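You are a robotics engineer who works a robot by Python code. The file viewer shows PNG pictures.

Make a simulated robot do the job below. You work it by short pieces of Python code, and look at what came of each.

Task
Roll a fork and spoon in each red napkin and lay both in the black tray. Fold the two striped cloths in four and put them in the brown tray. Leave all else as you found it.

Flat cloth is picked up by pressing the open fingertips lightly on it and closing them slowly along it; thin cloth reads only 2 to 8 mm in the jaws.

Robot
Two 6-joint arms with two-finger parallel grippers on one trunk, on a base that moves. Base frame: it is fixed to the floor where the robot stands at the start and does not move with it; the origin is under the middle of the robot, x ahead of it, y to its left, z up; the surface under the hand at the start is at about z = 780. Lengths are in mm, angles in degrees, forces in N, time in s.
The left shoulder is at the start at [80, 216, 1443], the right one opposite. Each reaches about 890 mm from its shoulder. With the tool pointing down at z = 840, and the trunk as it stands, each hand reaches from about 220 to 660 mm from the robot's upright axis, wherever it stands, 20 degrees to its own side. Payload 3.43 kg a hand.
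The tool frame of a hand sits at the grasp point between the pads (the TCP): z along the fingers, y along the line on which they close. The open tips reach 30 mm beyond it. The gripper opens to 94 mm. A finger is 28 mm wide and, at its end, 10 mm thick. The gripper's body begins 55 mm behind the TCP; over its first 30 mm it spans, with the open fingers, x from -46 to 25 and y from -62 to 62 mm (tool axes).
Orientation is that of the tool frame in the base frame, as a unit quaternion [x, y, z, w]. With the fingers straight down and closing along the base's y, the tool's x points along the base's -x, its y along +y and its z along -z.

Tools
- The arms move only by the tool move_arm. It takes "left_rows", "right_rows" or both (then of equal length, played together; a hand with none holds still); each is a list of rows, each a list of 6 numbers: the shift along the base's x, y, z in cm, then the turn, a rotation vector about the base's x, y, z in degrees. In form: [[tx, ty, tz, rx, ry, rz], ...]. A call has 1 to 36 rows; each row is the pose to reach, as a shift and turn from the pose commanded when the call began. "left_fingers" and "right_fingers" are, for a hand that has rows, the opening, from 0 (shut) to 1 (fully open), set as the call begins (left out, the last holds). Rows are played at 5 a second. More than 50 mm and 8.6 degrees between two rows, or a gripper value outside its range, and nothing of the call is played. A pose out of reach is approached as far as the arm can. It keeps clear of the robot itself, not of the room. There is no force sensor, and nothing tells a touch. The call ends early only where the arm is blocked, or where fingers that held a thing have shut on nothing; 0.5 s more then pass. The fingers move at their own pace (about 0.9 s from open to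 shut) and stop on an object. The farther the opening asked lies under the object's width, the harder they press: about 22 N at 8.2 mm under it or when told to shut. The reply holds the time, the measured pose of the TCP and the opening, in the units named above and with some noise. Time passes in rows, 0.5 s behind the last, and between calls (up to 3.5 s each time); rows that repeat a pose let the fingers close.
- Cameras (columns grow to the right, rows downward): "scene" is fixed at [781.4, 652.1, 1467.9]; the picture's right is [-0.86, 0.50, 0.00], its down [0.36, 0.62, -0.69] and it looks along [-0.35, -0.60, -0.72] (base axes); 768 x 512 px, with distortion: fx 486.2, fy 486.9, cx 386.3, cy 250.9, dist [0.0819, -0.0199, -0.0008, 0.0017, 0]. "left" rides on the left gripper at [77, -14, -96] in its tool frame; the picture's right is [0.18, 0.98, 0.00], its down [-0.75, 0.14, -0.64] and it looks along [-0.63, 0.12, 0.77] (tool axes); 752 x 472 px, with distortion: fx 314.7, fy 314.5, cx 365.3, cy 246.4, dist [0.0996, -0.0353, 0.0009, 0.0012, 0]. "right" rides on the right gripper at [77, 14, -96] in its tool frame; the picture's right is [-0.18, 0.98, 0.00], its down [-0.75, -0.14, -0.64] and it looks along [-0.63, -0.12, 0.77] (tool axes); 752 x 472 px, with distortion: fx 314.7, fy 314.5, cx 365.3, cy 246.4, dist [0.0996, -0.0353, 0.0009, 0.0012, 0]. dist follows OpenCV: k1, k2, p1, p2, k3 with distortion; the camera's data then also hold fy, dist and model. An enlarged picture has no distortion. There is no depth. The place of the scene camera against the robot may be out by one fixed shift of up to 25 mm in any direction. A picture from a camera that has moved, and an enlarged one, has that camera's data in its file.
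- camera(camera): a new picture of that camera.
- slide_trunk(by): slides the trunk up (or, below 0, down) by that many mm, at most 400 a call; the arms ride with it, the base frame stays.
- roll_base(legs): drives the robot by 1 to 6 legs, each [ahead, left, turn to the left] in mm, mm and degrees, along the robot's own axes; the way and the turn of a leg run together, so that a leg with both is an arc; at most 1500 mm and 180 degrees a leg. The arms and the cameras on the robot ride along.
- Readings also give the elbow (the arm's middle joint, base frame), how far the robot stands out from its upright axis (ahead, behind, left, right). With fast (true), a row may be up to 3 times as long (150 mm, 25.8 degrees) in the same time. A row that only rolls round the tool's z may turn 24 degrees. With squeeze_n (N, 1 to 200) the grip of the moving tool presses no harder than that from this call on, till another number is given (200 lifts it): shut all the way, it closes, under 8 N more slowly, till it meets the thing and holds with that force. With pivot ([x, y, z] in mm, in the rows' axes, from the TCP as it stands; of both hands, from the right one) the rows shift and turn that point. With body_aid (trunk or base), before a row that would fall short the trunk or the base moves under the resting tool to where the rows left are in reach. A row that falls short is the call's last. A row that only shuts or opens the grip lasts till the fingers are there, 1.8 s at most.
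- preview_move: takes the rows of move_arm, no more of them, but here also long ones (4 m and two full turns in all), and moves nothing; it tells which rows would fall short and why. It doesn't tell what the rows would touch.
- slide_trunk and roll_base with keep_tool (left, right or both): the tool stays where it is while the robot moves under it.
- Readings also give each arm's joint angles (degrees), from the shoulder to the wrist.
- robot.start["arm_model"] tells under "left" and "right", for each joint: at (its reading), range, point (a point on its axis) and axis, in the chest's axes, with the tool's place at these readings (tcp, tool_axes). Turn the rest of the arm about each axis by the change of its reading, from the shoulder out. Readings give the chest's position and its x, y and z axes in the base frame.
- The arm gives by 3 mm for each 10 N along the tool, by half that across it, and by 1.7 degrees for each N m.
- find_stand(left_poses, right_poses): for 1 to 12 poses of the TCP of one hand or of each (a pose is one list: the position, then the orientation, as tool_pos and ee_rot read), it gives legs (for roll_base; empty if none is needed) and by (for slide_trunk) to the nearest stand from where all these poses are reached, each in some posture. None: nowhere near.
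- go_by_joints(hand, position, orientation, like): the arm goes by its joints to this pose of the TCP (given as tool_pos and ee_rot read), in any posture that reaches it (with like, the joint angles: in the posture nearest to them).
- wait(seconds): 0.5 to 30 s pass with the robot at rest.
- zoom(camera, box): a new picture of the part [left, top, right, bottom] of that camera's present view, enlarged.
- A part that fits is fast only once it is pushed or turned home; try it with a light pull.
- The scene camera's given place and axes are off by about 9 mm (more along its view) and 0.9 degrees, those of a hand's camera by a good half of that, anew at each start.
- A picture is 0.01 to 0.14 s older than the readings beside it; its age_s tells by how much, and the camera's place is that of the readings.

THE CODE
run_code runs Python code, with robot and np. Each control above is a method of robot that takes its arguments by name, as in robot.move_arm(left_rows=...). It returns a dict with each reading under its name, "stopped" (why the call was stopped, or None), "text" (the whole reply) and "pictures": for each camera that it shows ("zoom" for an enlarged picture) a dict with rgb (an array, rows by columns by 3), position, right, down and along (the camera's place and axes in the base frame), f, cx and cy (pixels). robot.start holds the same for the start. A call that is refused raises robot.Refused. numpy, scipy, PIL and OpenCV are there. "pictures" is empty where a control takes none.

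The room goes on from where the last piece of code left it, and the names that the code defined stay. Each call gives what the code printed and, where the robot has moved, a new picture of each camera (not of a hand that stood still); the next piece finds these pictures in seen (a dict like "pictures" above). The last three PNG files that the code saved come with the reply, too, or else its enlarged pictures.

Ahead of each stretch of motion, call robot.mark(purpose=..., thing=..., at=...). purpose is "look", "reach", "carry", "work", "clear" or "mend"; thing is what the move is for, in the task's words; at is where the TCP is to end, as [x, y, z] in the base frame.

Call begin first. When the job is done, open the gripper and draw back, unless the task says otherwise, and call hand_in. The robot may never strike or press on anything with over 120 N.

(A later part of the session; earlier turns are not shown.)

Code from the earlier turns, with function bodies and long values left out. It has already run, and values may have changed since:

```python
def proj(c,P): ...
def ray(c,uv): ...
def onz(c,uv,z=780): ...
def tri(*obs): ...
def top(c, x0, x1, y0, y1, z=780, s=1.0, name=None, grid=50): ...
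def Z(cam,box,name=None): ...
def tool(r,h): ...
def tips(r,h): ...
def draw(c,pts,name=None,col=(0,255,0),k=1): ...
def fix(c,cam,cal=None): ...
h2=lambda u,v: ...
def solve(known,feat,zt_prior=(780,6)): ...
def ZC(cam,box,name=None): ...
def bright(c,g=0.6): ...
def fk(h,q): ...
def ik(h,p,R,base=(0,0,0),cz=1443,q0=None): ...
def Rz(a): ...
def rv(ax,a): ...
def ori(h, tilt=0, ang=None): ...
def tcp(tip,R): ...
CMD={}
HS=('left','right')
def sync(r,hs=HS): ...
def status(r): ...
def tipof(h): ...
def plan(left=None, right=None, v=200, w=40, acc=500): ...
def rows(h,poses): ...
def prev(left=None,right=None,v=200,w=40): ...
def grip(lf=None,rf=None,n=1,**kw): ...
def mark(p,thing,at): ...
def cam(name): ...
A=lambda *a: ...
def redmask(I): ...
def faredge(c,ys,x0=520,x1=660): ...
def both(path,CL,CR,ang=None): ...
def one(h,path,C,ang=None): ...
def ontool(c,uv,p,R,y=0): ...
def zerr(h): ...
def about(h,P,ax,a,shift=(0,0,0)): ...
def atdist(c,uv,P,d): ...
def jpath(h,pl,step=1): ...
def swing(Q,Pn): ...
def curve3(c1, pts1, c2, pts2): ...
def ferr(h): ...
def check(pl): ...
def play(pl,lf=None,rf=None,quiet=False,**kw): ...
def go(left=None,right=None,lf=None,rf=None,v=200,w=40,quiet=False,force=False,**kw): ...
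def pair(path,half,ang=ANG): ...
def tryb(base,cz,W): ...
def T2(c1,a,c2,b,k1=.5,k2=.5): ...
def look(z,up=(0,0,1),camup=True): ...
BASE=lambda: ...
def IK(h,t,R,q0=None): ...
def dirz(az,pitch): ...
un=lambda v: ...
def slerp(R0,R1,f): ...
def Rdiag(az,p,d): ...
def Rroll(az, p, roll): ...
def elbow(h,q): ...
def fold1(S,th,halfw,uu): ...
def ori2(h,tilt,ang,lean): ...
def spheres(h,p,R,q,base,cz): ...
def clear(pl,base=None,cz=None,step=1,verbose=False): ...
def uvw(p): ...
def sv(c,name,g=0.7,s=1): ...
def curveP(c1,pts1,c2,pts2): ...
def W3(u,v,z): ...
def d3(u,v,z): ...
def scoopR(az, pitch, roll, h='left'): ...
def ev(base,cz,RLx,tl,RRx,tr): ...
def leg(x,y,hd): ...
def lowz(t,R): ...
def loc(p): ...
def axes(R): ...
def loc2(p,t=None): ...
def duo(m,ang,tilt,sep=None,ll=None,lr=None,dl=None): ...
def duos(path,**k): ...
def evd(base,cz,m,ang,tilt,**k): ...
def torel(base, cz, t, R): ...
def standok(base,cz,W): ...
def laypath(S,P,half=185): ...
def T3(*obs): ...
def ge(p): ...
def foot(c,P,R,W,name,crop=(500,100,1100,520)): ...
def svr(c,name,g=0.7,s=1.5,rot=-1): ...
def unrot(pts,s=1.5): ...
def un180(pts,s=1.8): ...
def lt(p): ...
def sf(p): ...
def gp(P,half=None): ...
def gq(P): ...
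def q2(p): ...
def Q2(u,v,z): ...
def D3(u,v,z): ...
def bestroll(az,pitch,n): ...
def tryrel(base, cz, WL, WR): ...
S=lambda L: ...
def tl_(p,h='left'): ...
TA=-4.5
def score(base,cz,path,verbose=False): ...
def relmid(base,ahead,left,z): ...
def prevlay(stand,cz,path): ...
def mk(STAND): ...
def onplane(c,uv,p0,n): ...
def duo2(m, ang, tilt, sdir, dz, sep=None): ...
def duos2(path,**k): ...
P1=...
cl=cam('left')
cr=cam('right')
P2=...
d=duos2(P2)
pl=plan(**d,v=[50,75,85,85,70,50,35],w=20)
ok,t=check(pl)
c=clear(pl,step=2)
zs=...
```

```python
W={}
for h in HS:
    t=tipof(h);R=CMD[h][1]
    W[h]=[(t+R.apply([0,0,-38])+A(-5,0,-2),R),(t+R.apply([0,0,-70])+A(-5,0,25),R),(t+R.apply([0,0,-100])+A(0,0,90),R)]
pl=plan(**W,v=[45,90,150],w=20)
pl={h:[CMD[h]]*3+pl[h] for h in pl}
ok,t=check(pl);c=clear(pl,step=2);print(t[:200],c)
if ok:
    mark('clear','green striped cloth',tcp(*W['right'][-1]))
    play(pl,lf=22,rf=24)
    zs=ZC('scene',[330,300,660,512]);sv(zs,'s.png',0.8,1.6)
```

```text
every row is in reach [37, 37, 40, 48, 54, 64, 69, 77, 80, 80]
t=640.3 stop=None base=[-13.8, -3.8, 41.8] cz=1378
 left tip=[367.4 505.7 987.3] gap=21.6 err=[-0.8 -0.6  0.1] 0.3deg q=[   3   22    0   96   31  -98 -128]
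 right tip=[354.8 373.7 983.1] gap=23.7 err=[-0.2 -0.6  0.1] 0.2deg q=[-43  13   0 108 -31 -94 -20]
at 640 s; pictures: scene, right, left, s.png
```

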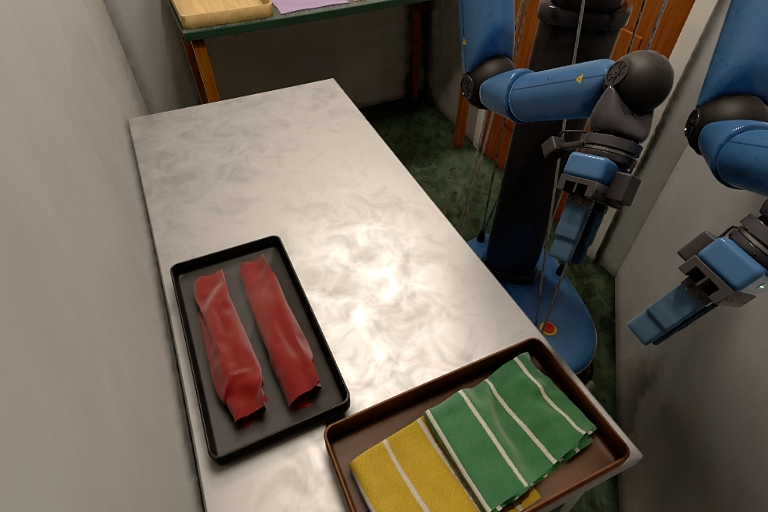

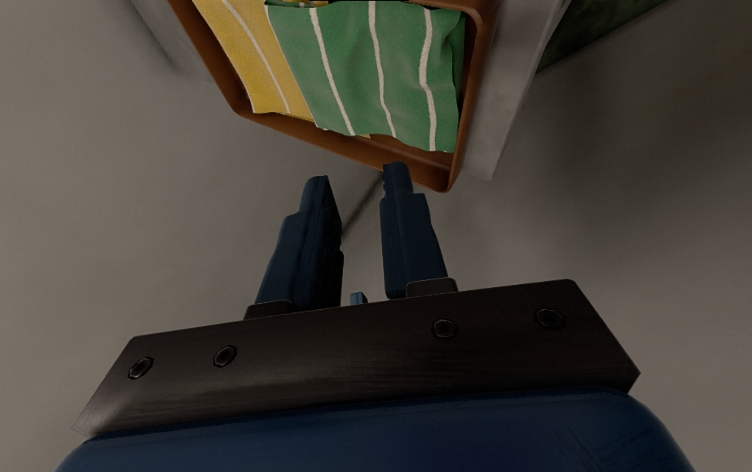

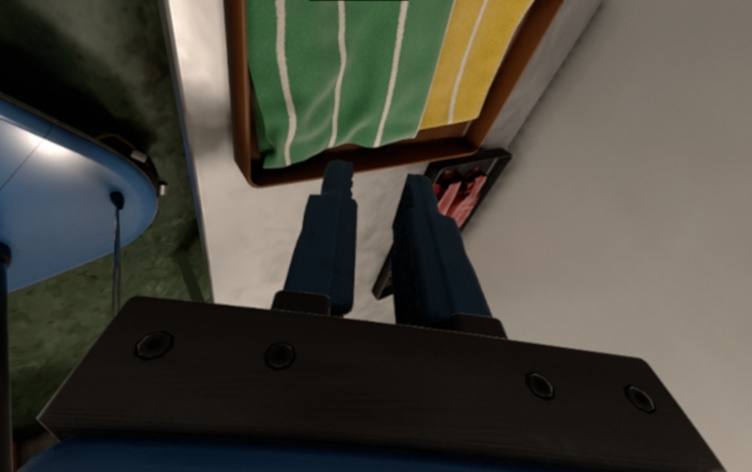

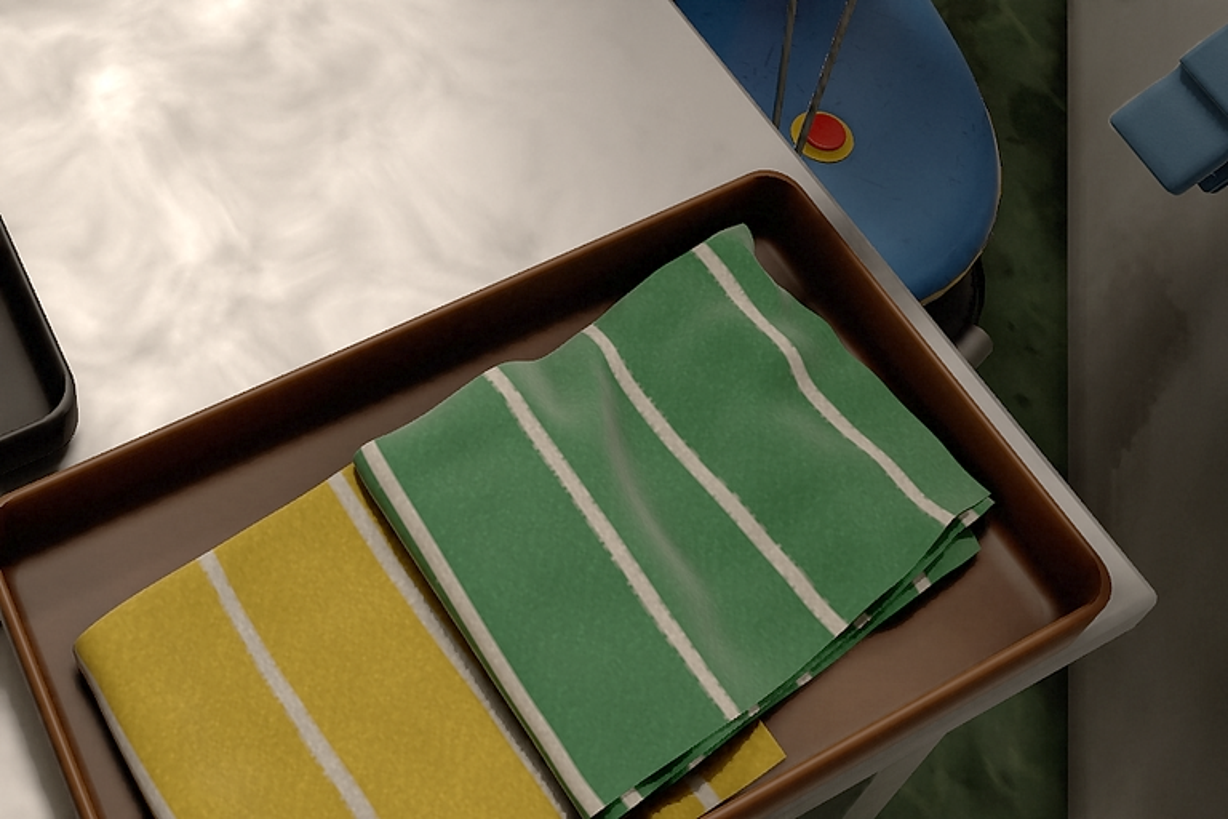

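```python
for n,uv,z in (('top near-left',(990,497),805),('low near-left',(978,548),790),('near-right',(745,226),808),('fold right',(355,455),815),('fold left',(590,817),815)):
    print(n,onz(zs,[(uv[0]/1.6,uv[1]/1.6)],z)[0])
zb=ZC('scene',[150,220,380,480]);sv(zb,'b.png',0.8,1.6)
zr=ZC('right',[170,0,520,210]);sv(zr,'r.png',0.65,1.5)
zl=ZC('left',[200,0,580,260]);sv(zl,'l.png',0.65,1.5)
print(onz(cam('scene'),[(532,338),(630,455),(324,428),(276,236),(170,268),(215,463),(351,405)],811))
```

```text
top near-left [384.4 523.5 805. ]
low near-left [393.8 532.9 790. ]
near-right [387.4 390.8 808. ]
fold right [582.9 397.7 815. ]
fold left [583.7 538.8 815. ]
[[365.1 375.  811. ]
 [377.7 572.2 811. ]
 [711.6 346.4 811. ]
 [634.4 -40.1 811. ]
 [825.1 -53.9 811. ]
 [851.4 317.7 811. ]
 [664.8 335.2 811. ]]
at 640 s; pictures: b.png, r.png, l.png
```

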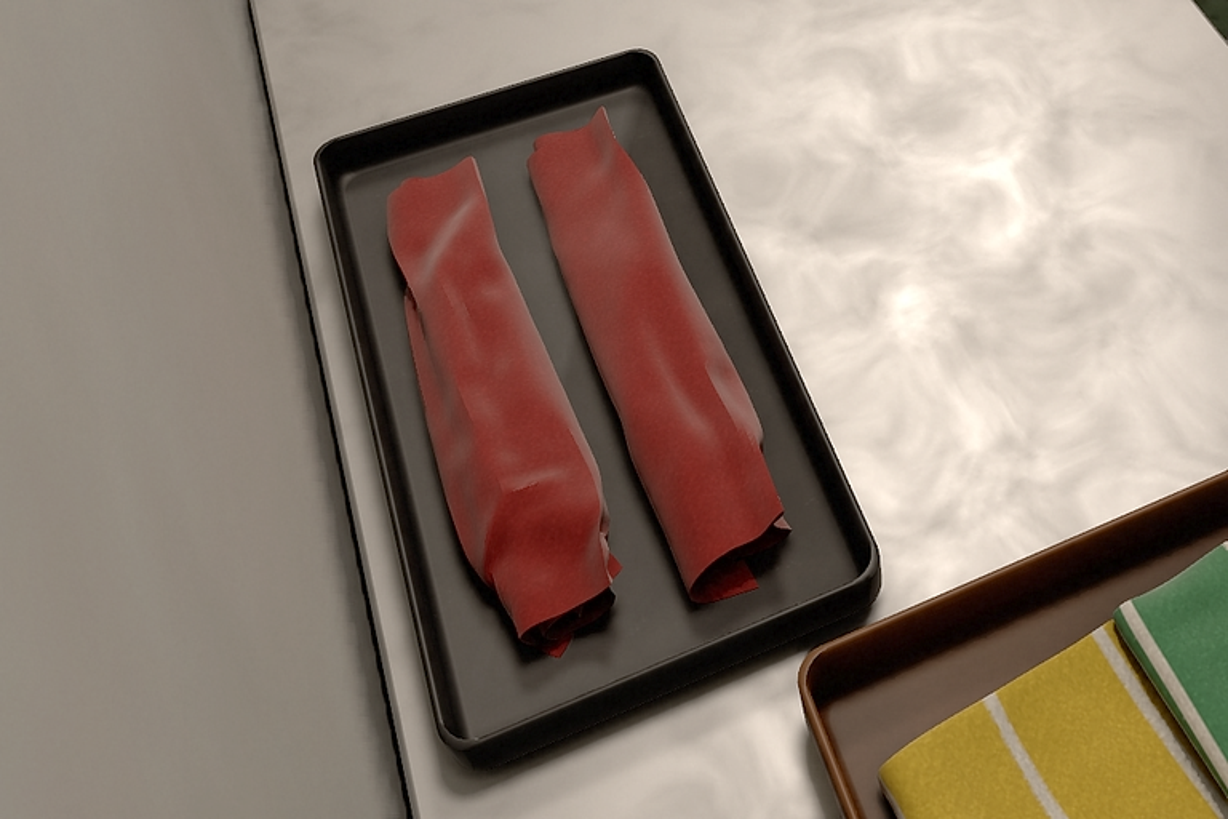

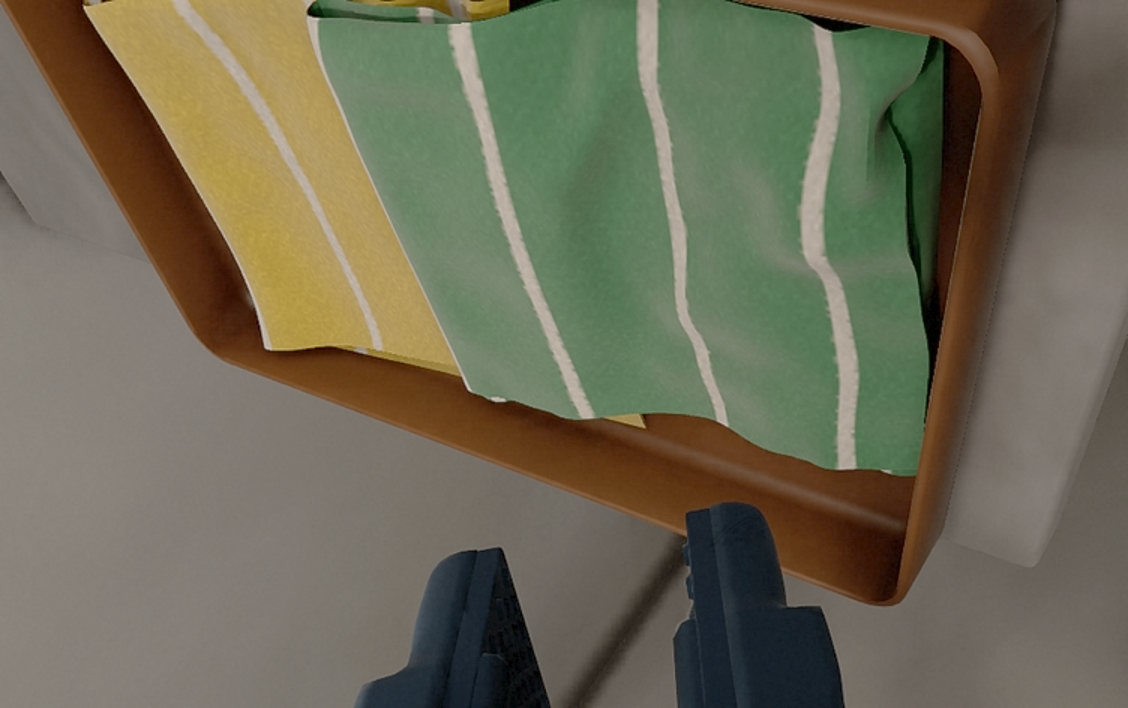

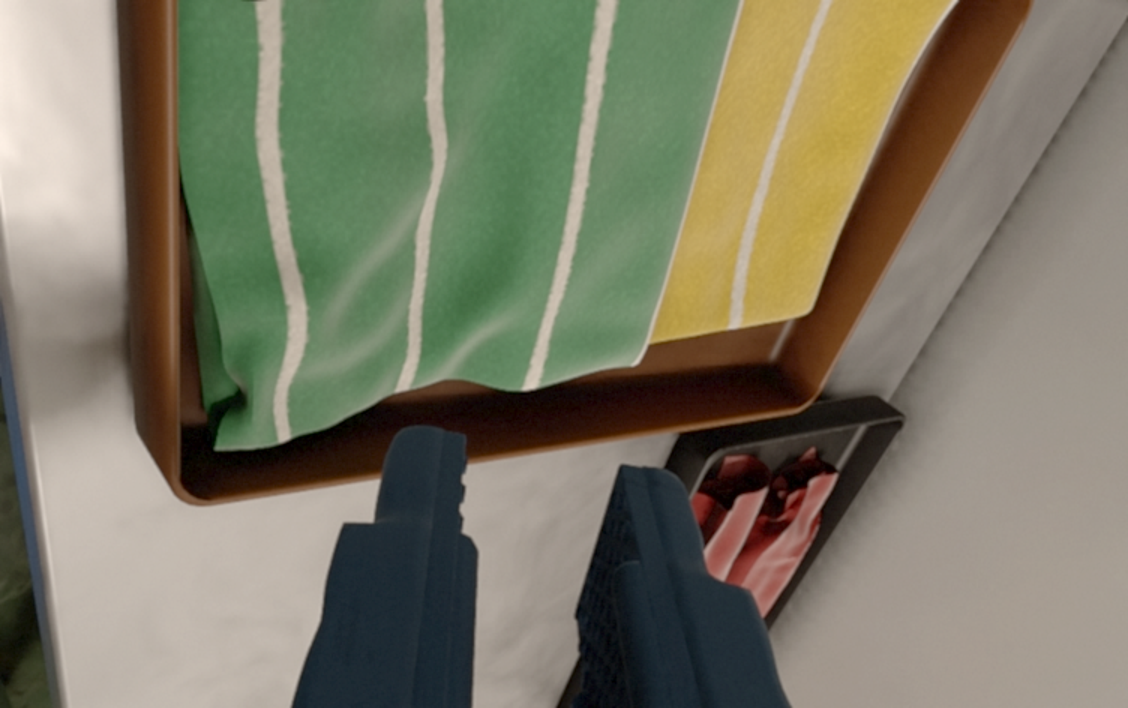

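```python
W={h:[(tipof(h)+A(-10,0,60),CMD[h][1])] for h in HS}
pl=plan(**W,v=100,w=20);ok,t=check(pl);c=clear(pl);print(t[:120],c)
if ok:
    mark('clear','hands away from the brown tray',tcp(*W['right'][-1]))
    play(pl,lf=94,rf=94)
```

```text
every row is in reach [80, 81, 81, 82, 82, 82, 82]
t=641.8 stop=None base=[-13.8, -3.8, 41.8] cz=1378
 left tip=[ 357.7  506.  1047.1] gap=93.8 err=[-0.6 -0.4 -0.1] 0.2deg q=[   4   26    0  103   32 -106 -124]
 right tip=[ 344.9  374.  1043.5] gap=94.0 err=[ 0.  -0.3  0.5] 0.2deg q=[ -45   18    0  114  -32 -103  -25]
at 642 s; pictures: scene, right, left
```

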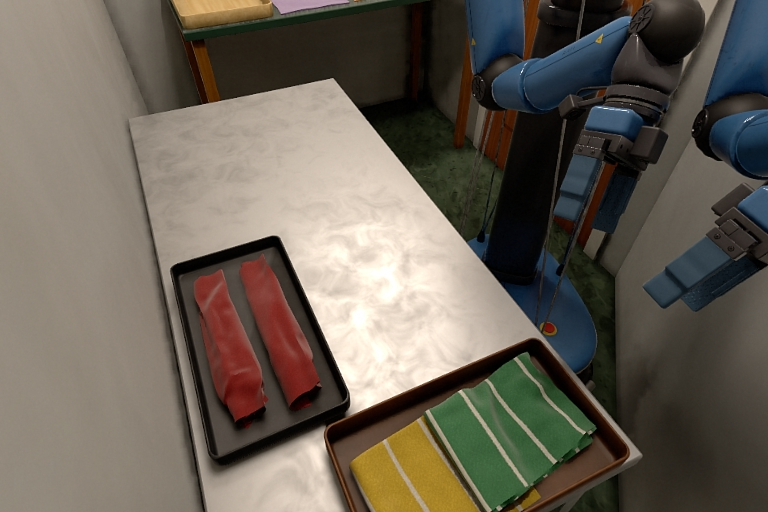

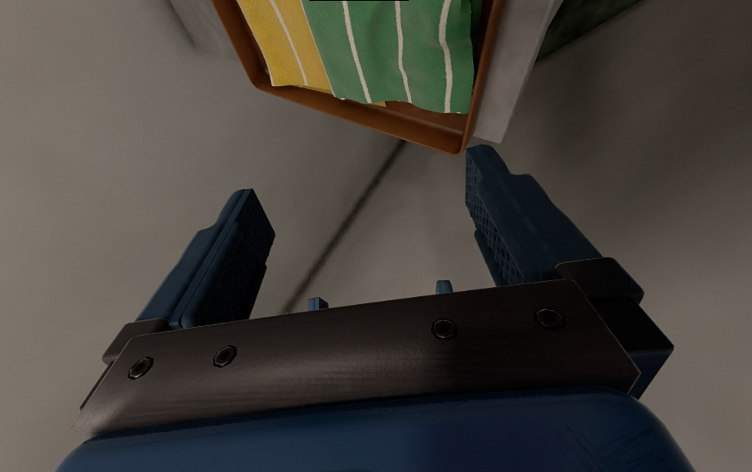

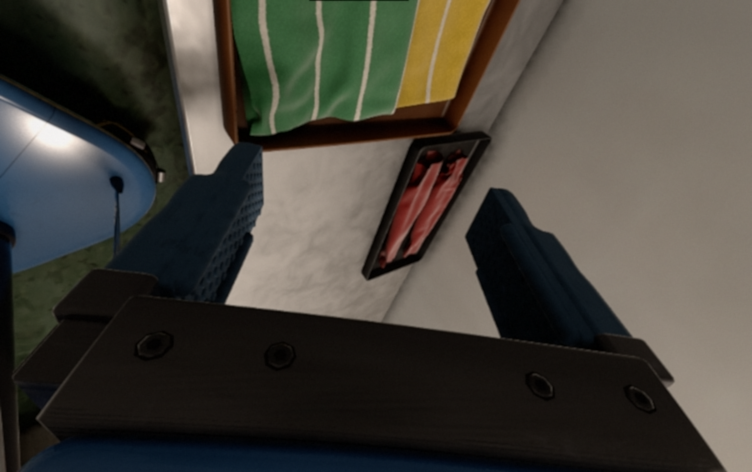

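Request:
hand_in()

```text
Handed in.
```

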